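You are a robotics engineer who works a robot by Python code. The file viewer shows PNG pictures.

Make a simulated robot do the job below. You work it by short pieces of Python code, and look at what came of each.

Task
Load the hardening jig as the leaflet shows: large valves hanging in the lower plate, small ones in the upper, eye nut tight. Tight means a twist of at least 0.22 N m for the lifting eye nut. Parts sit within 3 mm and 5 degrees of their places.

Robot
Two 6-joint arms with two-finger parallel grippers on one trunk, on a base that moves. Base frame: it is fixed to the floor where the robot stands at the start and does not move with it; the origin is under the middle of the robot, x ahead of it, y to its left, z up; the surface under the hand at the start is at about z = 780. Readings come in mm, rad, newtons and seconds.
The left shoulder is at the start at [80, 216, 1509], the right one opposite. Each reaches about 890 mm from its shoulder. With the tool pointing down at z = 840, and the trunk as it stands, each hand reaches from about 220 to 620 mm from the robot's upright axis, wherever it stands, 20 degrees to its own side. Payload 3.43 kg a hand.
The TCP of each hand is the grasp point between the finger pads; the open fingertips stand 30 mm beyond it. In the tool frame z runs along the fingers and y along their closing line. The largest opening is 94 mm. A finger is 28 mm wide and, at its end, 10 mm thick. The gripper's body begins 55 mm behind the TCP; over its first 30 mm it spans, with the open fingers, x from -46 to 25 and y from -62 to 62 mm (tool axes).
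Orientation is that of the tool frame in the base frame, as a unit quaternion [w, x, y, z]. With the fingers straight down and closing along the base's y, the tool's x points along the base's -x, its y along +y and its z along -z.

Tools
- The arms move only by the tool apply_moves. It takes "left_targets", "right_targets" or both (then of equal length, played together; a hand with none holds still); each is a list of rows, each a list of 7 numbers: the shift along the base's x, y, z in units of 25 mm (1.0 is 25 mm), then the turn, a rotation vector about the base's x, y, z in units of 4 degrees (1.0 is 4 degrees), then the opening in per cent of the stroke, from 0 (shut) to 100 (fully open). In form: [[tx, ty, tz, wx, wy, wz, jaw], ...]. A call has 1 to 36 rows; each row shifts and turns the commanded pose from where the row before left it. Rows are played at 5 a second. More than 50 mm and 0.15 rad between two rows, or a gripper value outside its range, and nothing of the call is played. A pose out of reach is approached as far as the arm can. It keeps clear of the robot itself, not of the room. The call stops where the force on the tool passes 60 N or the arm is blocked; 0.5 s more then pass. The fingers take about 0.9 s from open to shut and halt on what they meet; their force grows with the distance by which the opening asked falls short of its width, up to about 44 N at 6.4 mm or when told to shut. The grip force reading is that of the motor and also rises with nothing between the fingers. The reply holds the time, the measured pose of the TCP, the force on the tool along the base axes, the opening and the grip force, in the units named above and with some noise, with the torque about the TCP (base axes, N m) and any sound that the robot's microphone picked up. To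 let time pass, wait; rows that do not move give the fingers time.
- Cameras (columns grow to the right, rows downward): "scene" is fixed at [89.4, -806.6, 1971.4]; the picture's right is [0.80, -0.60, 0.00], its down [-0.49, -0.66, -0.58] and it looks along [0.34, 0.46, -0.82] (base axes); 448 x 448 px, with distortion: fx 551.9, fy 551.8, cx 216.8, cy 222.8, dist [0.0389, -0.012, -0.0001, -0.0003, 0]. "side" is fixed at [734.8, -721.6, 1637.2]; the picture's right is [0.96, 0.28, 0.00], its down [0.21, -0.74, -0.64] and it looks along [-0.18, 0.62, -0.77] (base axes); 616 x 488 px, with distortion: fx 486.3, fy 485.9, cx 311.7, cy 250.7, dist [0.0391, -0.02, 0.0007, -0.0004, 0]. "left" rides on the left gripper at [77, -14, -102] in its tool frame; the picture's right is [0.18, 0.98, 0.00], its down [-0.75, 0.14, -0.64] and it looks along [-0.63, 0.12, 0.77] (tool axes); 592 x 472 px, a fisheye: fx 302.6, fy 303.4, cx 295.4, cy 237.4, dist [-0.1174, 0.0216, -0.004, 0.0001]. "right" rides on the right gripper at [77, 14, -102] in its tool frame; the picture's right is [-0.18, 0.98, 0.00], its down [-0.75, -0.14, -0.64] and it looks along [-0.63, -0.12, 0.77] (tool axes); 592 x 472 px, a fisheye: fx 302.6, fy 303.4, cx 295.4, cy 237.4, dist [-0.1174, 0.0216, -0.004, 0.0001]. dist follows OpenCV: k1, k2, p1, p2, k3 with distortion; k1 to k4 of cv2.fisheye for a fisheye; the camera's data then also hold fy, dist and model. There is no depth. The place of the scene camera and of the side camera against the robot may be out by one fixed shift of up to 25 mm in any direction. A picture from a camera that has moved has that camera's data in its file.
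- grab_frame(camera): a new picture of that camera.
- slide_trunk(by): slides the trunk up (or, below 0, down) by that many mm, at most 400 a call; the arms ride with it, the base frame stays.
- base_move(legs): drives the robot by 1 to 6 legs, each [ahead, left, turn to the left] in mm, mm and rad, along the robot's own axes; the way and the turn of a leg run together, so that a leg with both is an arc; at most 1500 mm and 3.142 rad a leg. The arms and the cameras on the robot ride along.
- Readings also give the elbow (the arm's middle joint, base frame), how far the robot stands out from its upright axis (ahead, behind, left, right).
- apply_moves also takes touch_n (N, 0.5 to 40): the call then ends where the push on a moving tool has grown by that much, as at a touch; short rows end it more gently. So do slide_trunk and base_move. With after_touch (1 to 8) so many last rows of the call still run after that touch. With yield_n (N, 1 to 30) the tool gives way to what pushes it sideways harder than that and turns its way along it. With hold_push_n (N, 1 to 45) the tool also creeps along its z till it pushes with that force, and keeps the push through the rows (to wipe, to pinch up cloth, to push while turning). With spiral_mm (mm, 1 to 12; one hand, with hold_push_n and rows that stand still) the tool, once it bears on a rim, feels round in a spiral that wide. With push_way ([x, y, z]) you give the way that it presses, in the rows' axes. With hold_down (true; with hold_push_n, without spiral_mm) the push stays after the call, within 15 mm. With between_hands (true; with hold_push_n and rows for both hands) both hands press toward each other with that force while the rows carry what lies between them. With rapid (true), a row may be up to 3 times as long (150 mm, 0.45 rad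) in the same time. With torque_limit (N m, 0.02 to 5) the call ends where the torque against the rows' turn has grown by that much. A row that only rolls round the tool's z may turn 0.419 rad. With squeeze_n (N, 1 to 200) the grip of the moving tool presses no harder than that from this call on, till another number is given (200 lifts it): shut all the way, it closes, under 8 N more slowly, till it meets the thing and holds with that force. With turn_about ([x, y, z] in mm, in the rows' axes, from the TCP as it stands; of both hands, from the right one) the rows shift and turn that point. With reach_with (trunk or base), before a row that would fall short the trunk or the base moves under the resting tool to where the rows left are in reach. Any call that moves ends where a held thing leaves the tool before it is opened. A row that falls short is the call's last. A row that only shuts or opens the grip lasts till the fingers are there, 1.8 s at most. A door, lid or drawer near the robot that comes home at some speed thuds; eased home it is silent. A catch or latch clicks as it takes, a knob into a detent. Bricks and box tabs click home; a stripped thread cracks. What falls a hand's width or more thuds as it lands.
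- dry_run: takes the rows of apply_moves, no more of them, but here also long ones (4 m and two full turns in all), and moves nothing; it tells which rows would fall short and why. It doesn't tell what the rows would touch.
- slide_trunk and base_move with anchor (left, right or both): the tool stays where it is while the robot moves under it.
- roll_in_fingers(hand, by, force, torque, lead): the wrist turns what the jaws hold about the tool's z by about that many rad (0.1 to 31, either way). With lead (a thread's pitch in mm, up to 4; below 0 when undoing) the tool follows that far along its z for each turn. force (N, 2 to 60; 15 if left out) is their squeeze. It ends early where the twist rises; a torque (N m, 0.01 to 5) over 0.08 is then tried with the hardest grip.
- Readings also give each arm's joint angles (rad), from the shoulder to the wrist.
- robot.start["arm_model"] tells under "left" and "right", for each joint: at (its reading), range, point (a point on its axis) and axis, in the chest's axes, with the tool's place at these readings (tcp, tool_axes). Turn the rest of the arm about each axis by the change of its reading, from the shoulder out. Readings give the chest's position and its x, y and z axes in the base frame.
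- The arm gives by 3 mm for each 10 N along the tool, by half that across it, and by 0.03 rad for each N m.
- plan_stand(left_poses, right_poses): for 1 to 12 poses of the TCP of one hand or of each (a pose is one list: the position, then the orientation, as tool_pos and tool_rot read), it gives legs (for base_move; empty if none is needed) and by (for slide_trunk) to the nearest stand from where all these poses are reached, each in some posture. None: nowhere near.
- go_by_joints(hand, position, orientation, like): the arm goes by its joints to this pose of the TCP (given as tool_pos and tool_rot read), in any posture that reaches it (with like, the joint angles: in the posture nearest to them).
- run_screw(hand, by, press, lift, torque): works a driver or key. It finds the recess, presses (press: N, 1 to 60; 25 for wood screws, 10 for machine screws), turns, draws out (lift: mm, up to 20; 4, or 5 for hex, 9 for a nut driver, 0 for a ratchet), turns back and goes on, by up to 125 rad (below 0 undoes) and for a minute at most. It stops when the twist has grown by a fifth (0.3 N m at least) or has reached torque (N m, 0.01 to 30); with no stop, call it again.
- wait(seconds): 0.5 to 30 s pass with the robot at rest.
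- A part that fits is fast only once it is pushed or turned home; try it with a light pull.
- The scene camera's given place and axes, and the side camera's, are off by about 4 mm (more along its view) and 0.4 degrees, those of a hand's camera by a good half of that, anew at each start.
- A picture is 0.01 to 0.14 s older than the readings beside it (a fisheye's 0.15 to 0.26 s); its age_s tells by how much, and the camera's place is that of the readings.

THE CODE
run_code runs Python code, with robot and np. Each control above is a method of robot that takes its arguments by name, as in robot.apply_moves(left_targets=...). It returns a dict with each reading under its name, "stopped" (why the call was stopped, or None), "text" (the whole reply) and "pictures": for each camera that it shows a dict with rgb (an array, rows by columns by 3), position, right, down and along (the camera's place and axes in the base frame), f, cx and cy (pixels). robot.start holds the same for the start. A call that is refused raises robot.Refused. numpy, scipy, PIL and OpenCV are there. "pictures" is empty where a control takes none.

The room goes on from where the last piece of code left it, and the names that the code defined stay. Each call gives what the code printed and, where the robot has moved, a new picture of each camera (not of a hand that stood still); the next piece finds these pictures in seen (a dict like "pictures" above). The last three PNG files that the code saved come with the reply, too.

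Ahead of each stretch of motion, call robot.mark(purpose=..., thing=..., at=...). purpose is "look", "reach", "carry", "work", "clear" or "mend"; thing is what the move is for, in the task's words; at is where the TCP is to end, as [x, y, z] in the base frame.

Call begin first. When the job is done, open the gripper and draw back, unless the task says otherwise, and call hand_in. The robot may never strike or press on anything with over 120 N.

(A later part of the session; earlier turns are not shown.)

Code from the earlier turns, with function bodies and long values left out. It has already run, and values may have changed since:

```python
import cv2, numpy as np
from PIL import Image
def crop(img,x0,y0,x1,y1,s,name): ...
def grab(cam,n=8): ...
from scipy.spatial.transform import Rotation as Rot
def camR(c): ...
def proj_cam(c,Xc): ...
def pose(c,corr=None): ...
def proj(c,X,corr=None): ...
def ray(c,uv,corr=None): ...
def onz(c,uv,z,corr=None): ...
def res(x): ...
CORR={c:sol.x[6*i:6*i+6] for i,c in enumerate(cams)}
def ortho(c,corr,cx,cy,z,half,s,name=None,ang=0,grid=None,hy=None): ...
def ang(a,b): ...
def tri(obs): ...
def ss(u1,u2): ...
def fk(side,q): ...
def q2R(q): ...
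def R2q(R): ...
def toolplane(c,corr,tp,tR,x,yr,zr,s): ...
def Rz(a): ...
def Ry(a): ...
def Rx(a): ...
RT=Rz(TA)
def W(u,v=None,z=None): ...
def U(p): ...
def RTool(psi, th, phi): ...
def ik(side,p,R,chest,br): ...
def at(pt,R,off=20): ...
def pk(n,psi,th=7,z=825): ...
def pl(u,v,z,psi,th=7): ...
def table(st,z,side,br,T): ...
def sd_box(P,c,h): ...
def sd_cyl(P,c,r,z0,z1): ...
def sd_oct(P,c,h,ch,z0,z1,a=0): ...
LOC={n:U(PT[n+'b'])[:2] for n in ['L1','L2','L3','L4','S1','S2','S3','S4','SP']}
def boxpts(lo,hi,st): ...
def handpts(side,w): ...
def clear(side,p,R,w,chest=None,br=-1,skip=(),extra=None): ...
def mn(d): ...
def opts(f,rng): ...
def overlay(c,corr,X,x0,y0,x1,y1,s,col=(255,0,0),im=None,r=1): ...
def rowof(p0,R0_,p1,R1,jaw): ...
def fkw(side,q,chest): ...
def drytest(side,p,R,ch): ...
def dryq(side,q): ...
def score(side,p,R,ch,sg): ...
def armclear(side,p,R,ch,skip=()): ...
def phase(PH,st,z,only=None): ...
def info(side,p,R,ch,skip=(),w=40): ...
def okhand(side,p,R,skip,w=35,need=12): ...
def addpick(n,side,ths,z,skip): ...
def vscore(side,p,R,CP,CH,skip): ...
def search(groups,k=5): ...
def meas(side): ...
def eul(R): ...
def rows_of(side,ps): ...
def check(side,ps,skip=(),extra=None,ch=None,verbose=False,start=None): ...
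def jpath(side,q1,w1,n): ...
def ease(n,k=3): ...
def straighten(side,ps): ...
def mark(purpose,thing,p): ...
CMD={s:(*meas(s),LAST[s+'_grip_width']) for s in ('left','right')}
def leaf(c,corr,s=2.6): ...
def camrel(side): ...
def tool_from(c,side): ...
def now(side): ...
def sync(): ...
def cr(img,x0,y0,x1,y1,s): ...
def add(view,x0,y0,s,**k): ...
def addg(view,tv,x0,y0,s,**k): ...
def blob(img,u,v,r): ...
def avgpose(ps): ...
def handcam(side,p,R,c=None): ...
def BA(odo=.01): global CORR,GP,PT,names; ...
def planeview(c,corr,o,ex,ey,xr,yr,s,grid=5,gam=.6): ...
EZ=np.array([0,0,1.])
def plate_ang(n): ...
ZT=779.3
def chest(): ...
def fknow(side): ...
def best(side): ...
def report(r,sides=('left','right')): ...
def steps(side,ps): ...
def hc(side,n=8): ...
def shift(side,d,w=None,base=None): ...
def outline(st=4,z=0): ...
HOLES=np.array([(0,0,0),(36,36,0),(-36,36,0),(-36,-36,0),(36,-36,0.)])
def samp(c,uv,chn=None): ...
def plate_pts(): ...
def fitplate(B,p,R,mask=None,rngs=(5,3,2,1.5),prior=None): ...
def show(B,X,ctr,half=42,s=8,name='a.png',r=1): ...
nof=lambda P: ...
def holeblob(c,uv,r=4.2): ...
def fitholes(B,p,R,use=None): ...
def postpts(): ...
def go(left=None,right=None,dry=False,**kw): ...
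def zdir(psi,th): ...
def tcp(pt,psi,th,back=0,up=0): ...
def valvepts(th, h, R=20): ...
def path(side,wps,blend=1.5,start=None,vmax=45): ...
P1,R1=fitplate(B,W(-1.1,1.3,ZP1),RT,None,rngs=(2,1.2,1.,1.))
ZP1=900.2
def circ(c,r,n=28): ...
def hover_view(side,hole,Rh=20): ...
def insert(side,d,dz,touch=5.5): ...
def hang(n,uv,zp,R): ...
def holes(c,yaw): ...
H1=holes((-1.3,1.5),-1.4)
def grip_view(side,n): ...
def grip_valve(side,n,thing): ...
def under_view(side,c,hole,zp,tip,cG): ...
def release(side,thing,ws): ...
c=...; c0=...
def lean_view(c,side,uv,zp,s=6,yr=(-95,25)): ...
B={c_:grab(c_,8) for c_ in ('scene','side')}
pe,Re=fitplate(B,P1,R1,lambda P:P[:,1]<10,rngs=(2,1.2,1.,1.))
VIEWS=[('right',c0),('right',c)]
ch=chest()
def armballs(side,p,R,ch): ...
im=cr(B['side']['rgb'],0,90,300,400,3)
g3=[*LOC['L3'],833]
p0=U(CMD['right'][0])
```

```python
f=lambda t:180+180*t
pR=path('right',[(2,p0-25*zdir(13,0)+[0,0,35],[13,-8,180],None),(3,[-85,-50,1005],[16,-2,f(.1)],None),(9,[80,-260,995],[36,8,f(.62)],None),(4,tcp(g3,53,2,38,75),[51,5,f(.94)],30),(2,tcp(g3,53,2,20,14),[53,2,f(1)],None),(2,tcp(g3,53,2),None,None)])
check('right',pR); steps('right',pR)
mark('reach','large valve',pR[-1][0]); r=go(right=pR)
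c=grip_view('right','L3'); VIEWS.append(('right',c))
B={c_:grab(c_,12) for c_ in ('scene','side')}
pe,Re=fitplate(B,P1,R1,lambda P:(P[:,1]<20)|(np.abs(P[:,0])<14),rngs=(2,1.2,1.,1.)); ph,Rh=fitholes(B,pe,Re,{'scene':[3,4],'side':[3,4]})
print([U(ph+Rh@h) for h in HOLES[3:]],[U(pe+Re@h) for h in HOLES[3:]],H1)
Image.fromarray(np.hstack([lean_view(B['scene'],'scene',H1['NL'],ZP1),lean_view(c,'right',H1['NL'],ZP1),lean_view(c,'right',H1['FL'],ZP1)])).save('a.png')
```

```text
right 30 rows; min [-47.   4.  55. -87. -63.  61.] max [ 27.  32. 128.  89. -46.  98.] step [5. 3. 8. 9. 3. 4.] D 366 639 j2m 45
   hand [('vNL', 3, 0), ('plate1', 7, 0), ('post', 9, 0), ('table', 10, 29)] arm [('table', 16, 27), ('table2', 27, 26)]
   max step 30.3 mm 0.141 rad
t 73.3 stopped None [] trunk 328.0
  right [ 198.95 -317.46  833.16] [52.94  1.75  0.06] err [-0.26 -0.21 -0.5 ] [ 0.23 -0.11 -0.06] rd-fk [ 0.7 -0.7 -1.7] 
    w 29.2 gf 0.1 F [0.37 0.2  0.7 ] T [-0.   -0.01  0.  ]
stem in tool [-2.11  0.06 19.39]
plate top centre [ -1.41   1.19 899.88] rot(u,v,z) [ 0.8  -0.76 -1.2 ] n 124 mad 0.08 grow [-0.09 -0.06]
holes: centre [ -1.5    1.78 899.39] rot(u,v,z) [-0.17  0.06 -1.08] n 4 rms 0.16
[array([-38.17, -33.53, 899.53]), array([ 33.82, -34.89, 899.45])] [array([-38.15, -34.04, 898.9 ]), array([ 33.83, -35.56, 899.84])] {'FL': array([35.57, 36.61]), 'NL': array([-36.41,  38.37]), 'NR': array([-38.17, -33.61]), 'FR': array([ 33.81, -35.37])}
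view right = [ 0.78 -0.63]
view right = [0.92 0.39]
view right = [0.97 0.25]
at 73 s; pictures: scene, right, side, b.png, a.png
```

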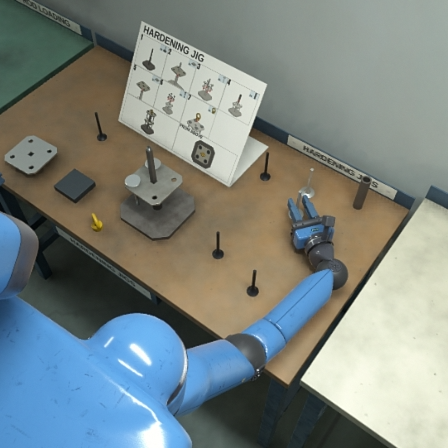

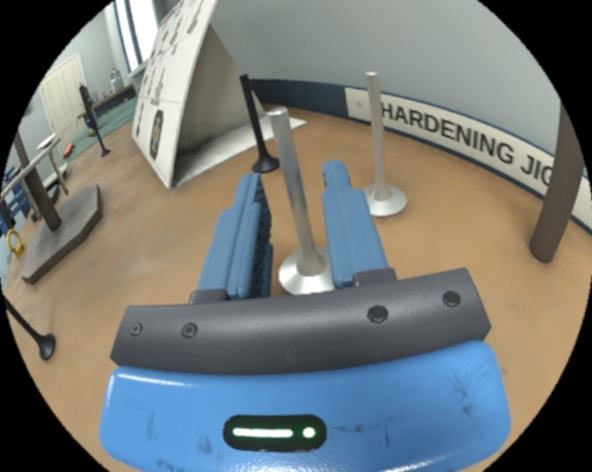

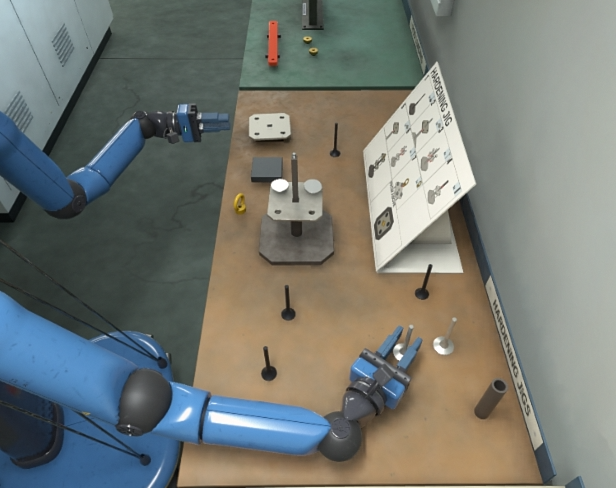

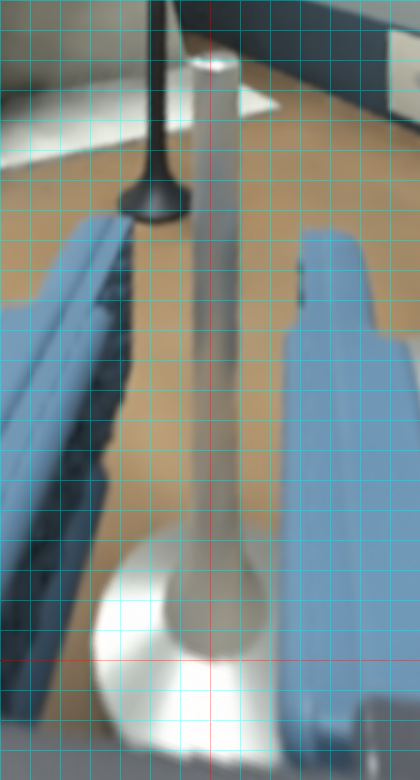

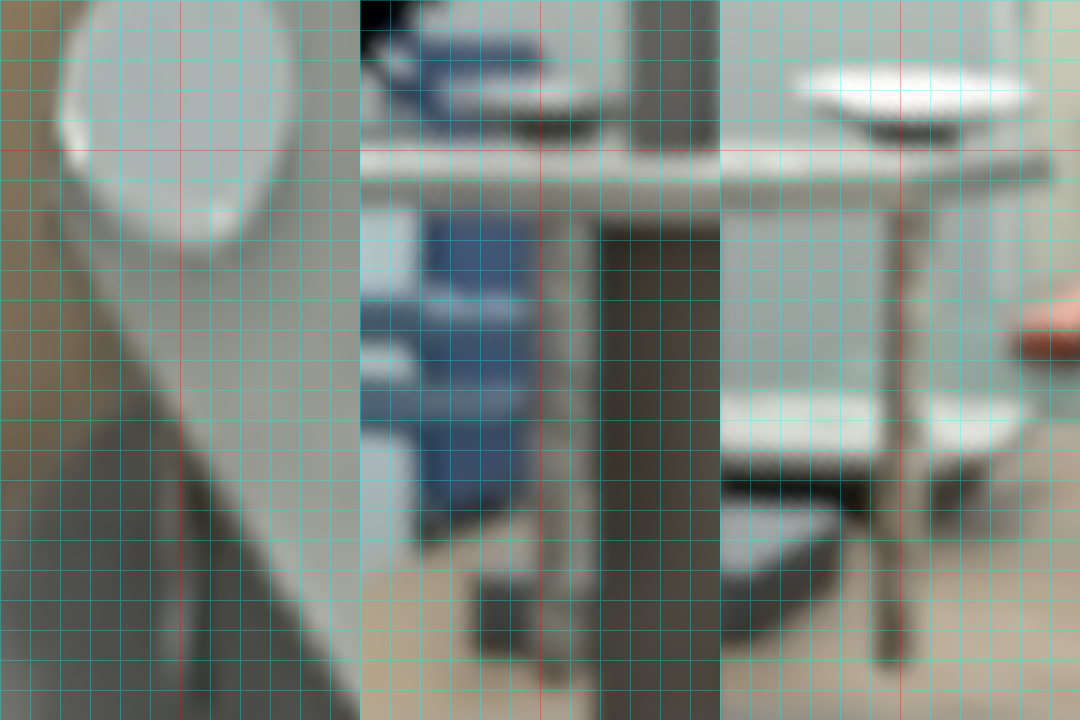

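```python
cL3=c; TL3=best('right')
H1=holes((-1.35,1.5),-1.2); FR=np.array([*H1['FR'],919.5])
cG=grip_valve('right','L3','large valve')
p2=path('right',[(2.5,tcp(g3,53,2,0,70),[53,2,0],0),(6,tcp([165,-215,975],53,4),[53,4,45],0),(14,tcp(FR,55,-2,12,55),[55,-2,178],0),(1.5,tcp(FR,55,-2,0,36),[55,-2,180],0)])
check('right',p2,extra=valvepts(2,53.7)); steps('right',p2)
mark('carry','large valve',W(tcp(FR,55,-2))); r=go(right=p2)
B,c,tip,face=hover_view('right',[*FR[:2],ZP1]); VIEWS.append(('right',c))
Image.fromarray(np.hstack([cr(cG['rgb'],240,80,350,220,4),cr(c['rgb'],240,80,350,220,4)])).save('b.png')
```

```text
t 74.4 stopped None [] trunk 328.0
  right [ 199.48 -317.45  833.5 ] [52.95  1.79  0.01] err [ 0.27 -0.2  -0.16] [ 0.18 -0.12 -0.05] rd-fk [ 0.5 -0.5 -2.7] 
    w 6.7 gf 44.1 F [ 0.48 -0.14 -0.1 ] T [-0.01 -0.01  0.  ]
tip in tool [46.37 -0.37 17.55]
right 28 rows; min [ -11.   13.   57.   48.  -60. -174.] max [ 24.  32. 108.  88. -36. 177.] step [  2.   1.   5.   3.   2. 351.] D 460 634 j2m 54
   hand [('S2', 0, 22), ('table', 5, 0), ('plate1', 9, 27), ('post', 22, 27)] arm [('table', 20, 0), ('S3', 25, 13), ('table2', 40, 0)]
   max step 26.3 mm 0.143 rad
Traceback (most recent call last):
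  File "code58", line 7, in <module>
    mark('carry','large valve',W(tcp(FR,55,-2))); r=go(right=p2)
                                                    ~~^^^^^^^^^^
  File "code40", line 9, in go
    if not t.startswith('every row'): raise RuntimeError(t)
                                      ^^^^^^^^^^^^^^^^^^^^^
RuntimeError: right hand would fall short: row 10, 11, 12, 13, 14, 15, 16, 17, 18, 19, 20, 21, 22, 23, 24, 25, 26 (row 10: joint 6 at its end (1 is at the shoulder); short by 7.0 mm and 0.07 rad; another posture of the arm reaches the last pose; with reach_with the robot looks for a place from which the rows are in reach)
at 74 s; pictures: scene, right, side
```

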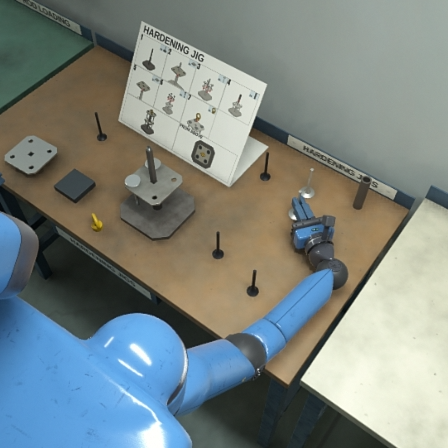

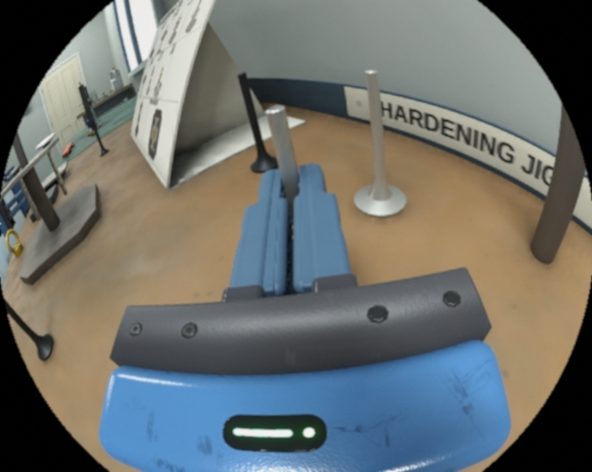

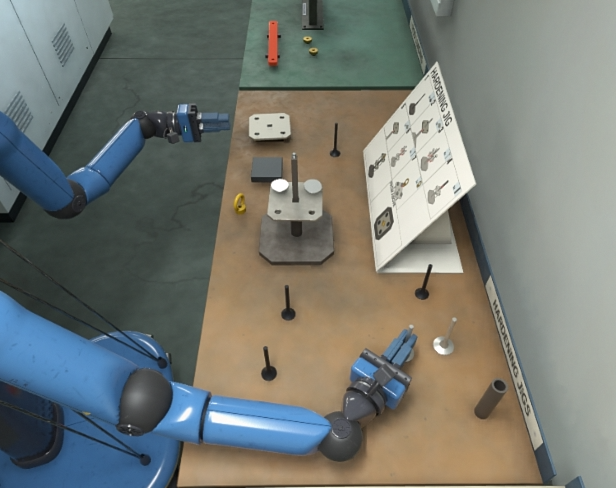

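```python
def safe(side,ps,extra=None,skip=(),lim={},need=12):
    check(side,ps,skip=skip,extra=extra); steps(side,ps); ch=chest(); bad={}
    q=[CMD[side]]+list(ps)
    for a,b in zip(q,q[1:]):
        rv=Rot.from_matrix(b[1]@a[1].T).as_rotvec()
        for t in (.34,.67,1):
            p=a[0]+(b[0]-a[0])*t; R=Rot.from_rotvec(rv*t).as_matrix()@a[1]
            for src in (clear(side,p,R,max(b[2],7),skip=skip,extra=extra),armclear(side,p,R,ch,skip)):
                for k,v in src.items():
                    if v<lim.get(k,need): bad[k]=round(min(v,bad.get(k,99)),1)
    if bad or len(ps)>36: raise RuntimeError('too close: %s, rows %d'%(bad,len(ps)))
p2=path('right',[(2.5,tcp(g3,53,2,0,70),[53,2,0],0),(6,tcp([165,-215,985],53,4),[53,4,-45],0),(13,tcp(FR+[12,-14,0],55,-2,0,75),[55,0,-170],0),(2.5,tcp(FR,55,-2,0,36),[55,-2,-180],0)])
safe('right',p2,extra=valvepts(2,53.7),lim={'table':1,'plate1':7})
mark('carry','large valve',W(tcp(FR,55,-2))); r=go(right=p2)
B,c,tip,face=hover_view('right',[*FR[:2],ZP1]); VIEWS.append(('right',c))
Image.fromarray(np.hstack([cr(cG['rgb'],240,80,350,220,4),cr(c['rgb'],240,80,350,220,4)])).save('b.png')
```

```text
right 28 rows; min [-11.  13.  57.  45. -60. -43.] max [ 24.  32. 108.  88. -36. 101.] step [2. 1. 5. 3. 3. 7.] D 461 634 j2m 54
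   hand [('table', 5, 0), ('plate1', 9, 27), ('post', 22, 27), ('table2', 39, 0)] arm [('table', 20, 0), ('S3', 31, 12), ('table2', 40, 0)]
   max step 26.4 mm 0.143 rad
t 80.4 stopped None [] trunk 328.0
  right [ 22.91 -50.24 956.66] [ 55.2   -2.02 179.96] err [-0.09  0.56  1.82] [-0.01 -0.05  0.19] rd-fk [-0.9  0.3 -1.9] 
    w 6.7 gf 44.1 F [-0.41  0.02 -0.8 ] T [-0.    0.02  0.  ]
tip [ 33.88 -34.52 910.94] face [  33.59  -34.81 1010.94] hole [np.float64(33.88817748929359), np.float64(-35.24603172089529), 900.2]
at 80 s; pictures: scene, right, side, a.png, b.png
```

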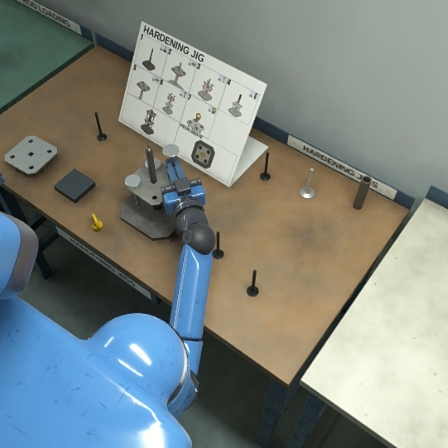

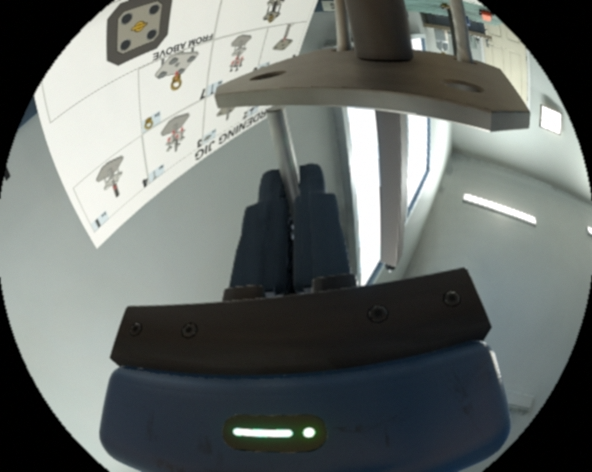

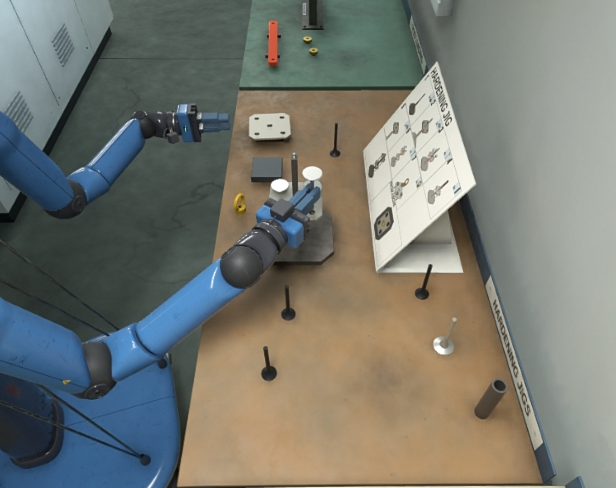

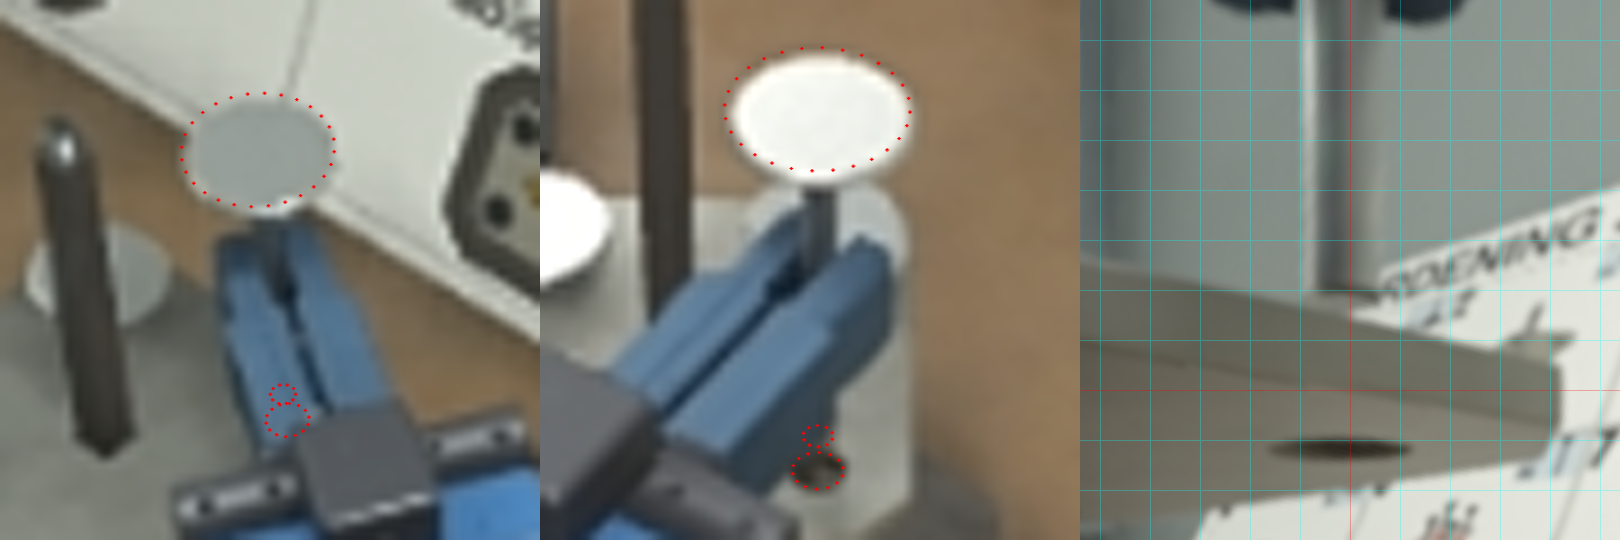

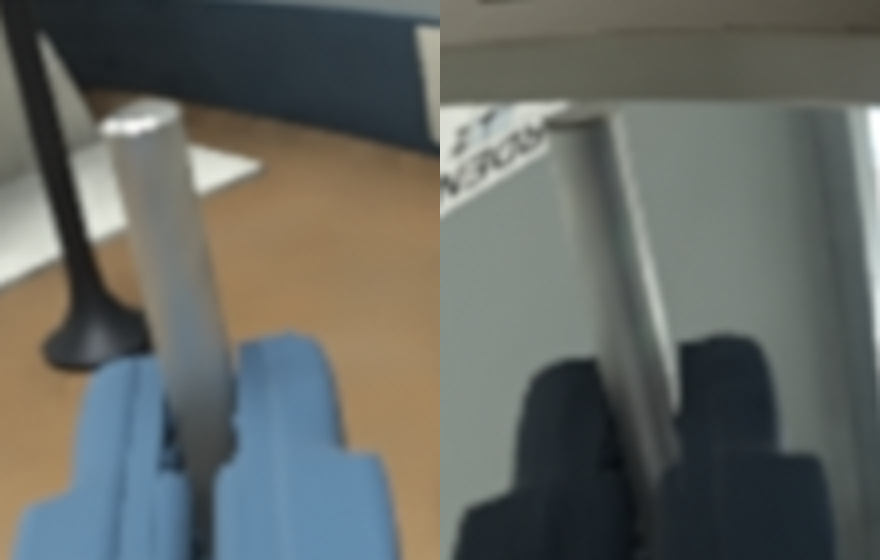

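```python
r=insert('right',(-.1,-.1),38.5)
if r['ok'] and np.linalg.norm(r['right_force'])<4:
    c0=hc('right',6); r=release('right','large valve',(13,31,47)); c=hc('right')
    Image.fromarray(np.vstack([np.hstack([lean_view(cc,'right',H1[n],ZP1,s=5) for n in ('NL','FL','FR')]) for cc in (c0,c)])).save('a.png')
```

```text
t 82.9 stopped None [] trunk 328.0
  right [ 22.31 -50.81 917.73] [  55.18   -2.04 -179.98] err [-0.58  0.09  1.39] [ 0.04 -0.01  0.18] rd-fk [-0.8  0.6 -1. ] 
    w 6.7 gf 44.3 F [-0.24  0.59 -0.3 ] T [-0.    0.02 -0.02]
t 84.7 stopped None [] trunk 328.0
  right [ 22.53 -50.66 917.89] [  55.15   -1.94 -179.92] err [-0.36  0.24  1.55] [-0.01  0.1   0.15] rd-fk [-0.7  0.5 -1.5] 
    w 47.5 gf 0.0 F [0.18 0.26 0.5 ] T [-0.02  0.04  0.  ]
view right = [ 1.   -0.05]
view right = [ 0.89 -0.45]
view right = [ 0.74 -0.67]
view right = [ 1.   -0.05]
view right = [ 0.89 -0.45]
view right = [ 0.74 -0.67]
at 85 s; pictures: scene, right, side, a.png
```

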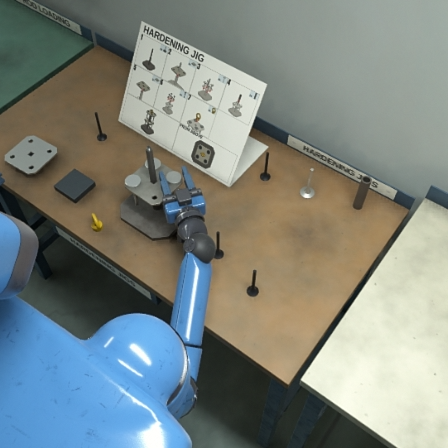

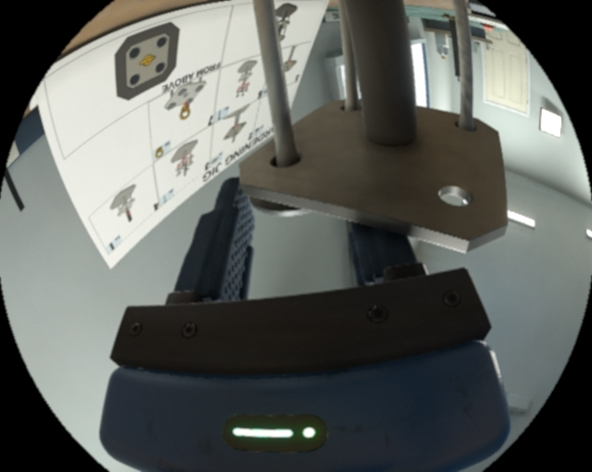

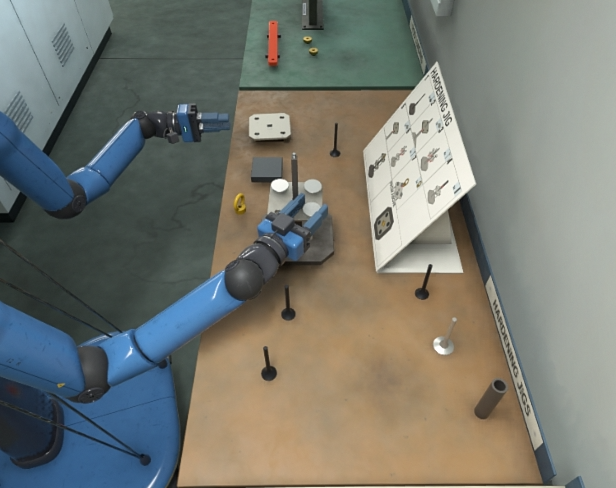

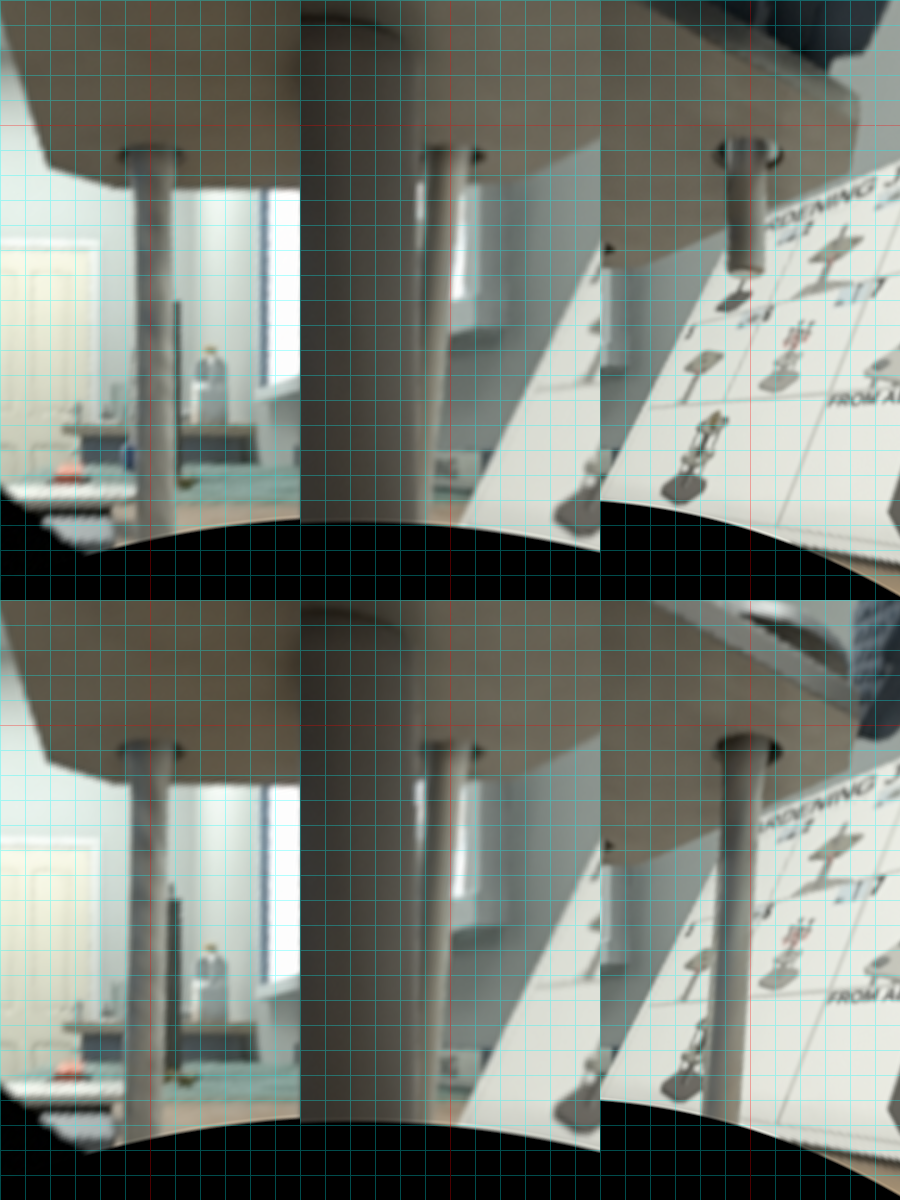

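```python
VIEWS.append(('right',c)); hang('vFR',H1['FR'],ZP1,20)
def stand_view(c,side,n,s=6,xr=(-28,28)):
    o=W(*LOC[n],ZT); d=o-c['position']; e=np.cross(d,EZ); e/=np.linalg.norm(e); print(n,'view right',(RT.T@e)[:2])
    return planeview(c,CORR[side],o,e,EZ,xr,(-20,120),s,gam=.9)
Image.fromarray(np.hstack([stand_view(cG,'right',n) for n in ('L4','S4','SP','S2')])).save('a.png')
g4=[*LOC['L4'],830]; p0=U(CMD['right'][0]); f=lambda t:-180+180*t
pR=path('right',[(2,p0-10*zdir(55,0)+[0,0,40],[55,-2,-180],None),(3,[60,-85,995],[53,0,f(.08)],None),(9,[190,-240,985],[42,6,f(.65)],None),(4,tcp(g4,36,5,40,75),[37,6,f(.94)],30),(2,tcp(g4,36,5,20,14),[36,5,f(1)],None),(2,tcp(g4,36,5),None,None)])
safe('right',pR,lim={'vFR':1,'plate1':2,'post':5,'table':8,'L4':9}); go(right=pR,dry=True)
```

```text
L4 view right [ 0.64 -0.76]
S4 view right [ 0.9  -0.44]
SP view right [-0.07 -1.  ]
S2 view right [0.76 0.65]
right 30 rows; min [-11.  11.  43.  46. -51. -51.] max [ 20.  40. 106.  92. -33. 103.] step [2. 2. 8. 8. 3. 8.] D 468 661 j2m 60
   hand [('vFR', 3, 0), ('plate1', 4, 0), ('post', 7, 0), ('L4', 11, 27)] arm [('S3', 24, 29), ('table', 29, 29), ('S2', 42, 0)]
   max step 28.7 mm 0.143 rad
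dry: every row is in reach
at 85 s; pictures: scene, side, a.png
```

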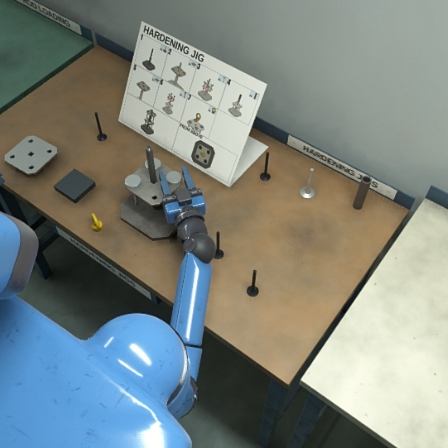

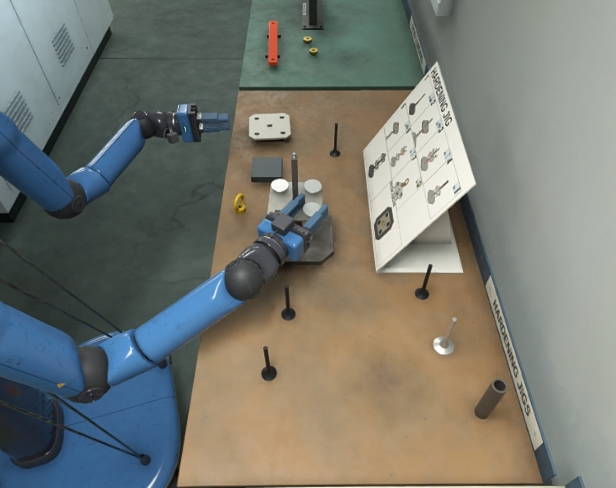

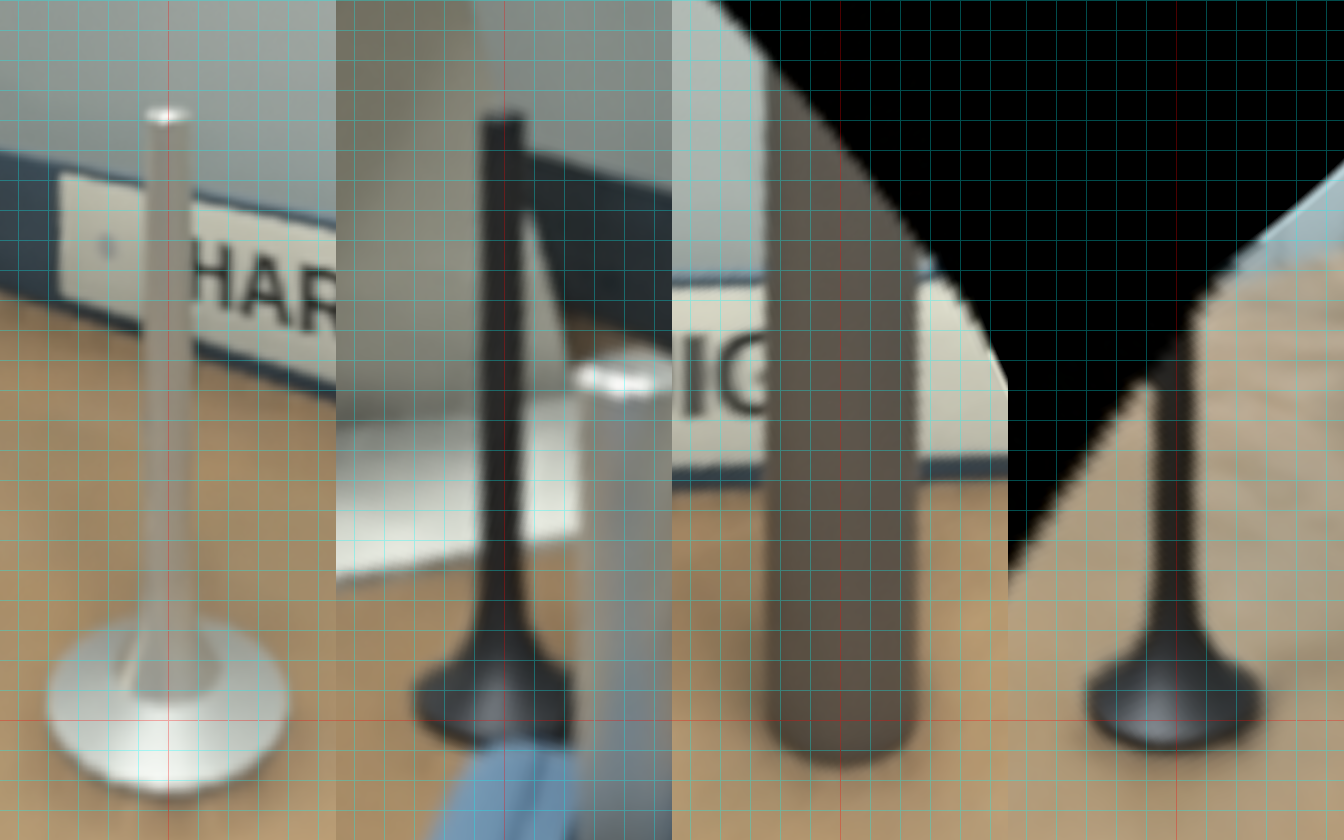

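```python
mark('reach','large valve',pR[-1][0]); r=go(right=pR)
c=grip_view('right','L4'); VIEWS.append(('right',c)); cL4=c
B={c_:grab(c_,12) for c_ in ('scene','side')}
ph=onz(B['side'],[holeblob(B['side'],proj(B['side'],W(*H1['NR'],ZP1),CORR['side'])[0])],899.7,CORR['side']); ph2=onz(B['scene'],[holeblob(B['scene'],proj(B['scene'],W(*H1['NR'],ZP1),CORR['scene'])[0])],899.7,CORR['scene'])
print(U(ph),U(ph2),H1['NR'])
Image.fromarray(np.hstack([lean_view(B['side'],'side',H1['FR'],ZP1),lean_view(c,'right',H1['FR'],ZP1),stand_view(c,'right','SP')[:720],stand_view(c,'right','S4')[:720]])).save('a.png')
```

```text
t 91.0 stopped None [] trunk 328.0
  right [ 276.48 -298.98  833.05] [36.01  4.92 -0.04] err [ 0.34 -1.21  1.4 ] [ 0.02 -0.08  0.01] rd-fk [ 0.1 -0.4 -1.6] 
    w 30.5 gf 0.1 F [-0.72 -0.31  0.4 ] T [-0.02 -0.   -0.01]
stem in tool [-1.03 -1.18 19.52]
[[-37.9  -33.46 899.7 ]] [[-38.54 -34.1  899.7 ]] [-38.1  -33.74]
view right = [ 1.   -0.01]
view right = [0.88 0.47]
SP view right [-0.37 -0.93]
S4 view right [ 0.96 -0.29]
at 91 s; pictures: scene, right, side, b.png, a.png
```

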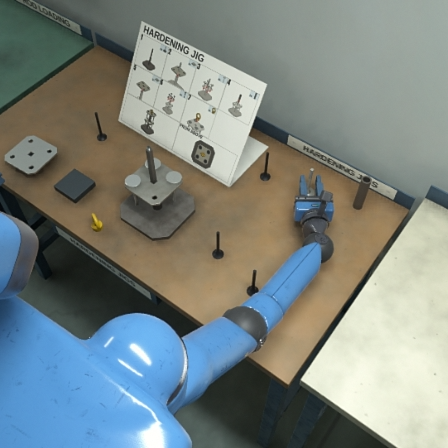

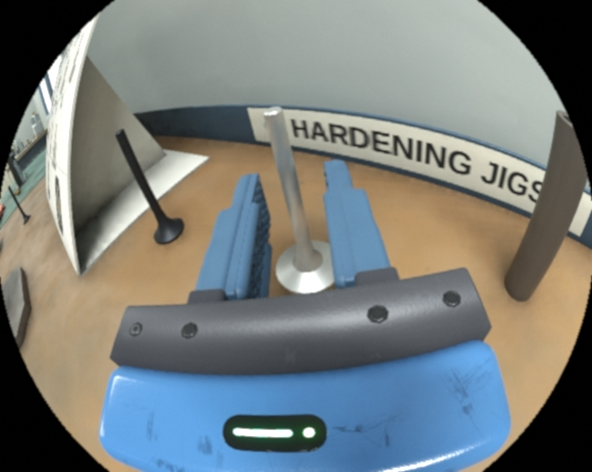

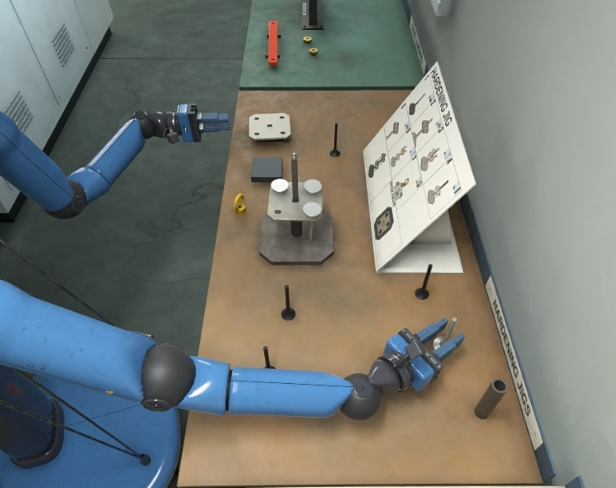

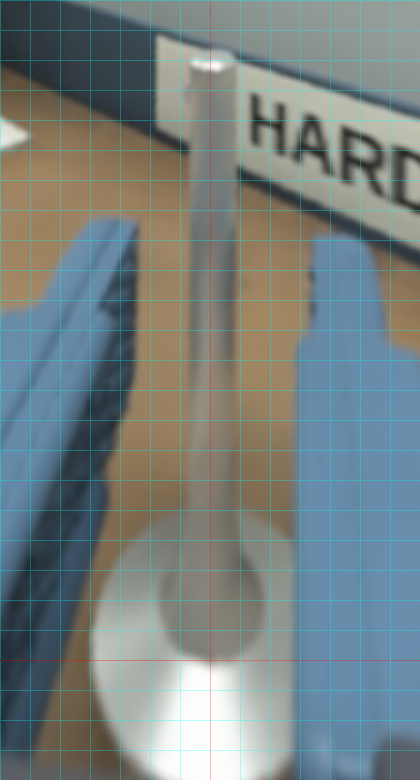

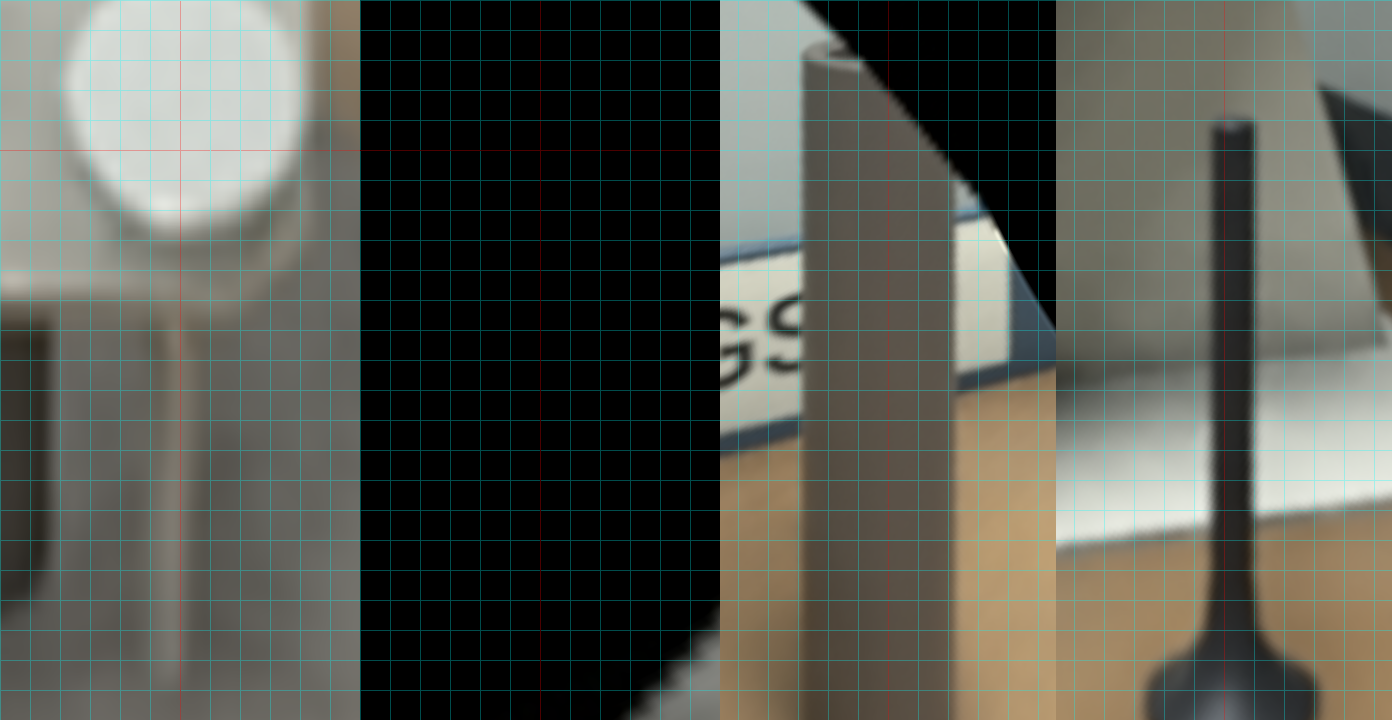

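```python
NR=np.array([*H1['NR'],921.5])
p2=path('right',[(2.5,tcp(g4,36,5,10,70),[36,5,0],0),(5,tcp([215,-245,985],35,6),[35,6,-35],0),(13,tcp(NR+[5,-22,0],15,-3,0,75),[16,-2,-168],0),(2.5,tcp(NR,15,-5,0,36),[15,-5,-180],0)],start=shift('right',[0,0,0],0))
safe('right',p2,extra=valvepts(5,51.7),skip=['L4'],lim={'table':1,'plate1':7})
cG=grip_valve('right','L4','large valve')
mark('carry','large valve',W(tcp(NR,15,-5))); r=go(right=p2)
B,c,tip,face=hover_view('right',[*NR[:2],ZP1]); VIEWS.append(('right',c))
```

```text
right 28 rows; min [-40.   8.  46. -69. -49.  54.] max [ 18.  39. 119.  88. -36. 111.] step [ 4.  2.  8.  8.  2. 10.] D 409 655 j2m 57
   hand [('table', 4, 0), ('plate1', 9, 27), ('post', 22, 27), ('vFR', 47, 21)] arm [('S3', 23, 5), ('table', 34, 0)]
   max step 27.1 mm 0.144 rad
t 92.0 stopped None [] trunk 328.0
  right [ 276.81 -298.98  833.04] [36.02  4.93 -0.07] err [ 0.67 -1.2   1.38] [-0.02 -0.1   0.03] rd-fk [-0.1 -0.3 -2.3] 
    w 6.7 gf 43.5 F [ 0.95  0.04 -0.2 ] T [ 0.01  0.01 -0.01]
tip in tool [47.73 -1.3  15.05]
t 98.0 stopped None [] trunk 328.0
  right [-57.24 -38.69 957.24] [  15.12   -5.16 -179.99] err [-0.86 -0.06  1.4 ] [ 0.05 -0.15  0.12] rd-fk [-0.6  0.6 -1.1] 
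    w 6.7 gf 44.3 F [ 0.1  -0.03 -0.8 ] T [-0.    0.03 -0.01]
tip [-38.63 -33.65 911.05] face [ -39.01  -33.78 1011.05] hole [np.float64(-38.09603172089529), np.float64(-33.73817748929359), 900.2]
at 98 s; pictures: scene, right, side, a.png
```

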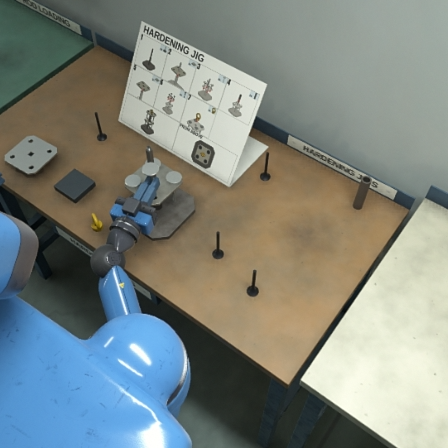

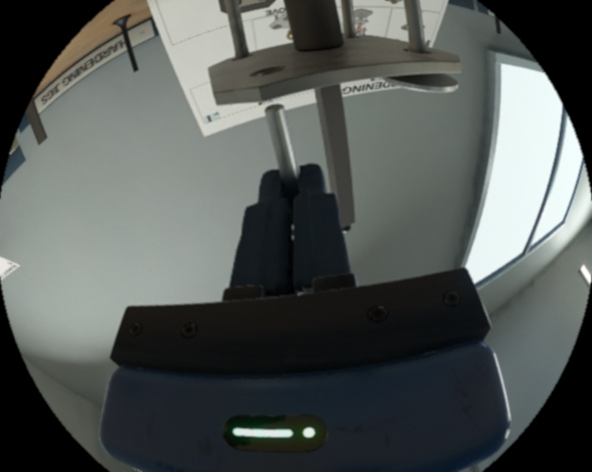

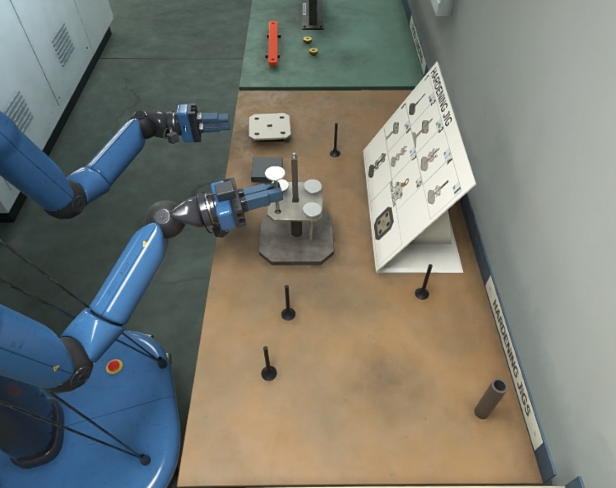

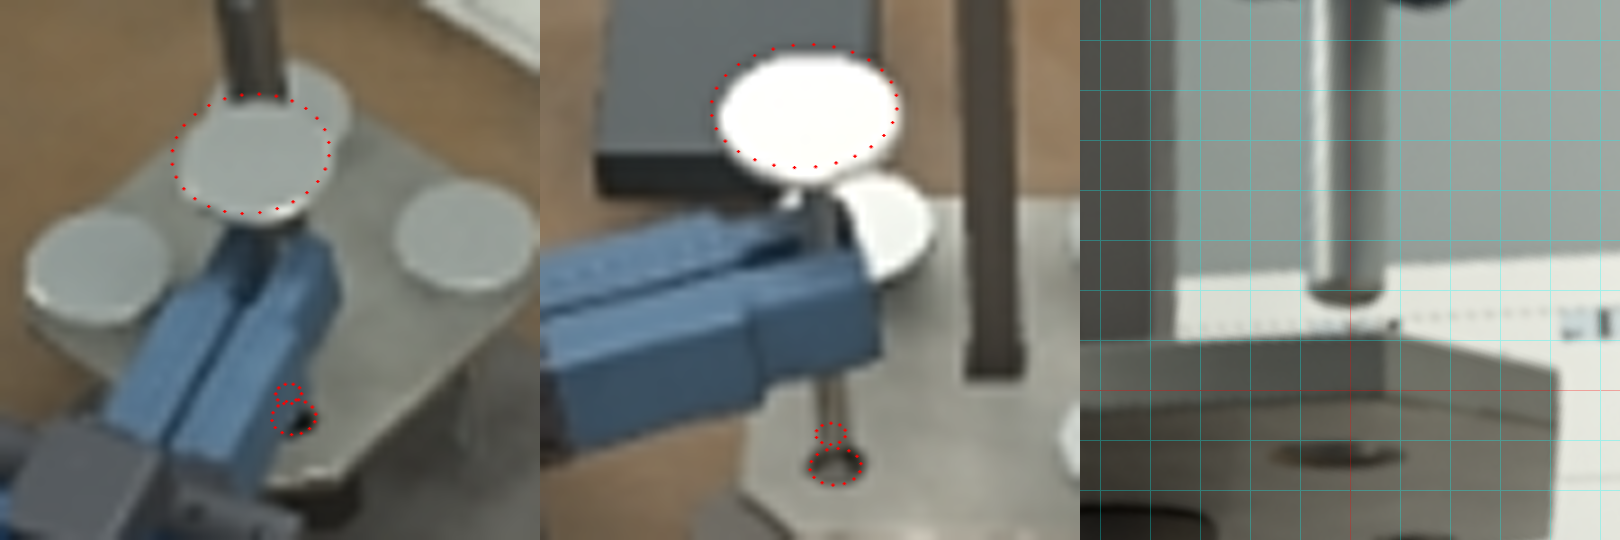

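```python
r=insert('right',(0,.8),38)
if r['ok'] and np.linalg.norm(r['right_force'])<4:
    c0=hc('right',6); r=release('right','large valve',(13,31,47)); c=hc('right')
    Image.fromarray(np.vstack([np.hstack([lean_view(cc,'right',H1[n],ZP1,s=5) for n in ('NL','FL','NR','FR')]) for cc in (c0,c)])).save('a.png')
    B={c_:grab(c_,16) for c_ in ('scene','side')}
    def boost(im,lo=60,hi=170): return np.clip((im.astype(float)-lo)*255/(hi-lo),0,255).astype(np.uint8)
    Image.fromarray(boost(np.hstack([lean_view(B[cn],cn,H1[n],ZP1,s=5,yr=(-105,25)) for cn,n in (('side','NR'),('side','FR'),('scene','FR'),('scene','NR'))]))).save('b.png')
```

```text
t 100.5 stopped None [] trunk 328.0
  right [-56.07 -38.4  918.38] [  15.14   -5.14 -179.97] err [ 0.31 -0.56  0.54] [ 0.07 -0.13  0.14] rd-fk [-0.2  0.2 -0.9] 
    w 6.7 gf 43.9 F [ 0.03  0.1  -0.5 ] T [0.01 0.04 0.  ]
t 102.0 stopped None [] trunk 328.0
  right [-56.09 -38.37 919.31] [  15.09   -4.92 -179.93] err [ 0.29 -0.53  1.46] [0.05 0.1  0.09] rd-fk [-0.4  0.5 -0.3] 
    w 46.5 gf 0.1 F [ 0.41 -0.74  0.  ] T [-0.02 -0.01  0.02]
view right = [ 0.61 -0.79]
view right = [ 0.42 -0.91]
view right = [ 0.14 -0.99]
view right = [ 0.08 -1.  ]
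view right = [ 0.61 -0.79]
view right = [ 0.42 -0.91]
view right = [ 0.14 -0.99]
view right = [ 0.08 -1.  ]
view right = [1.   0.09]
view right = [ 1.   -0.01]
view right = [ 0.7  -0.71]
view right = [ 0.74 -0.67]
at 102 s; pictures: scene, right, side, a.png, b.png
```

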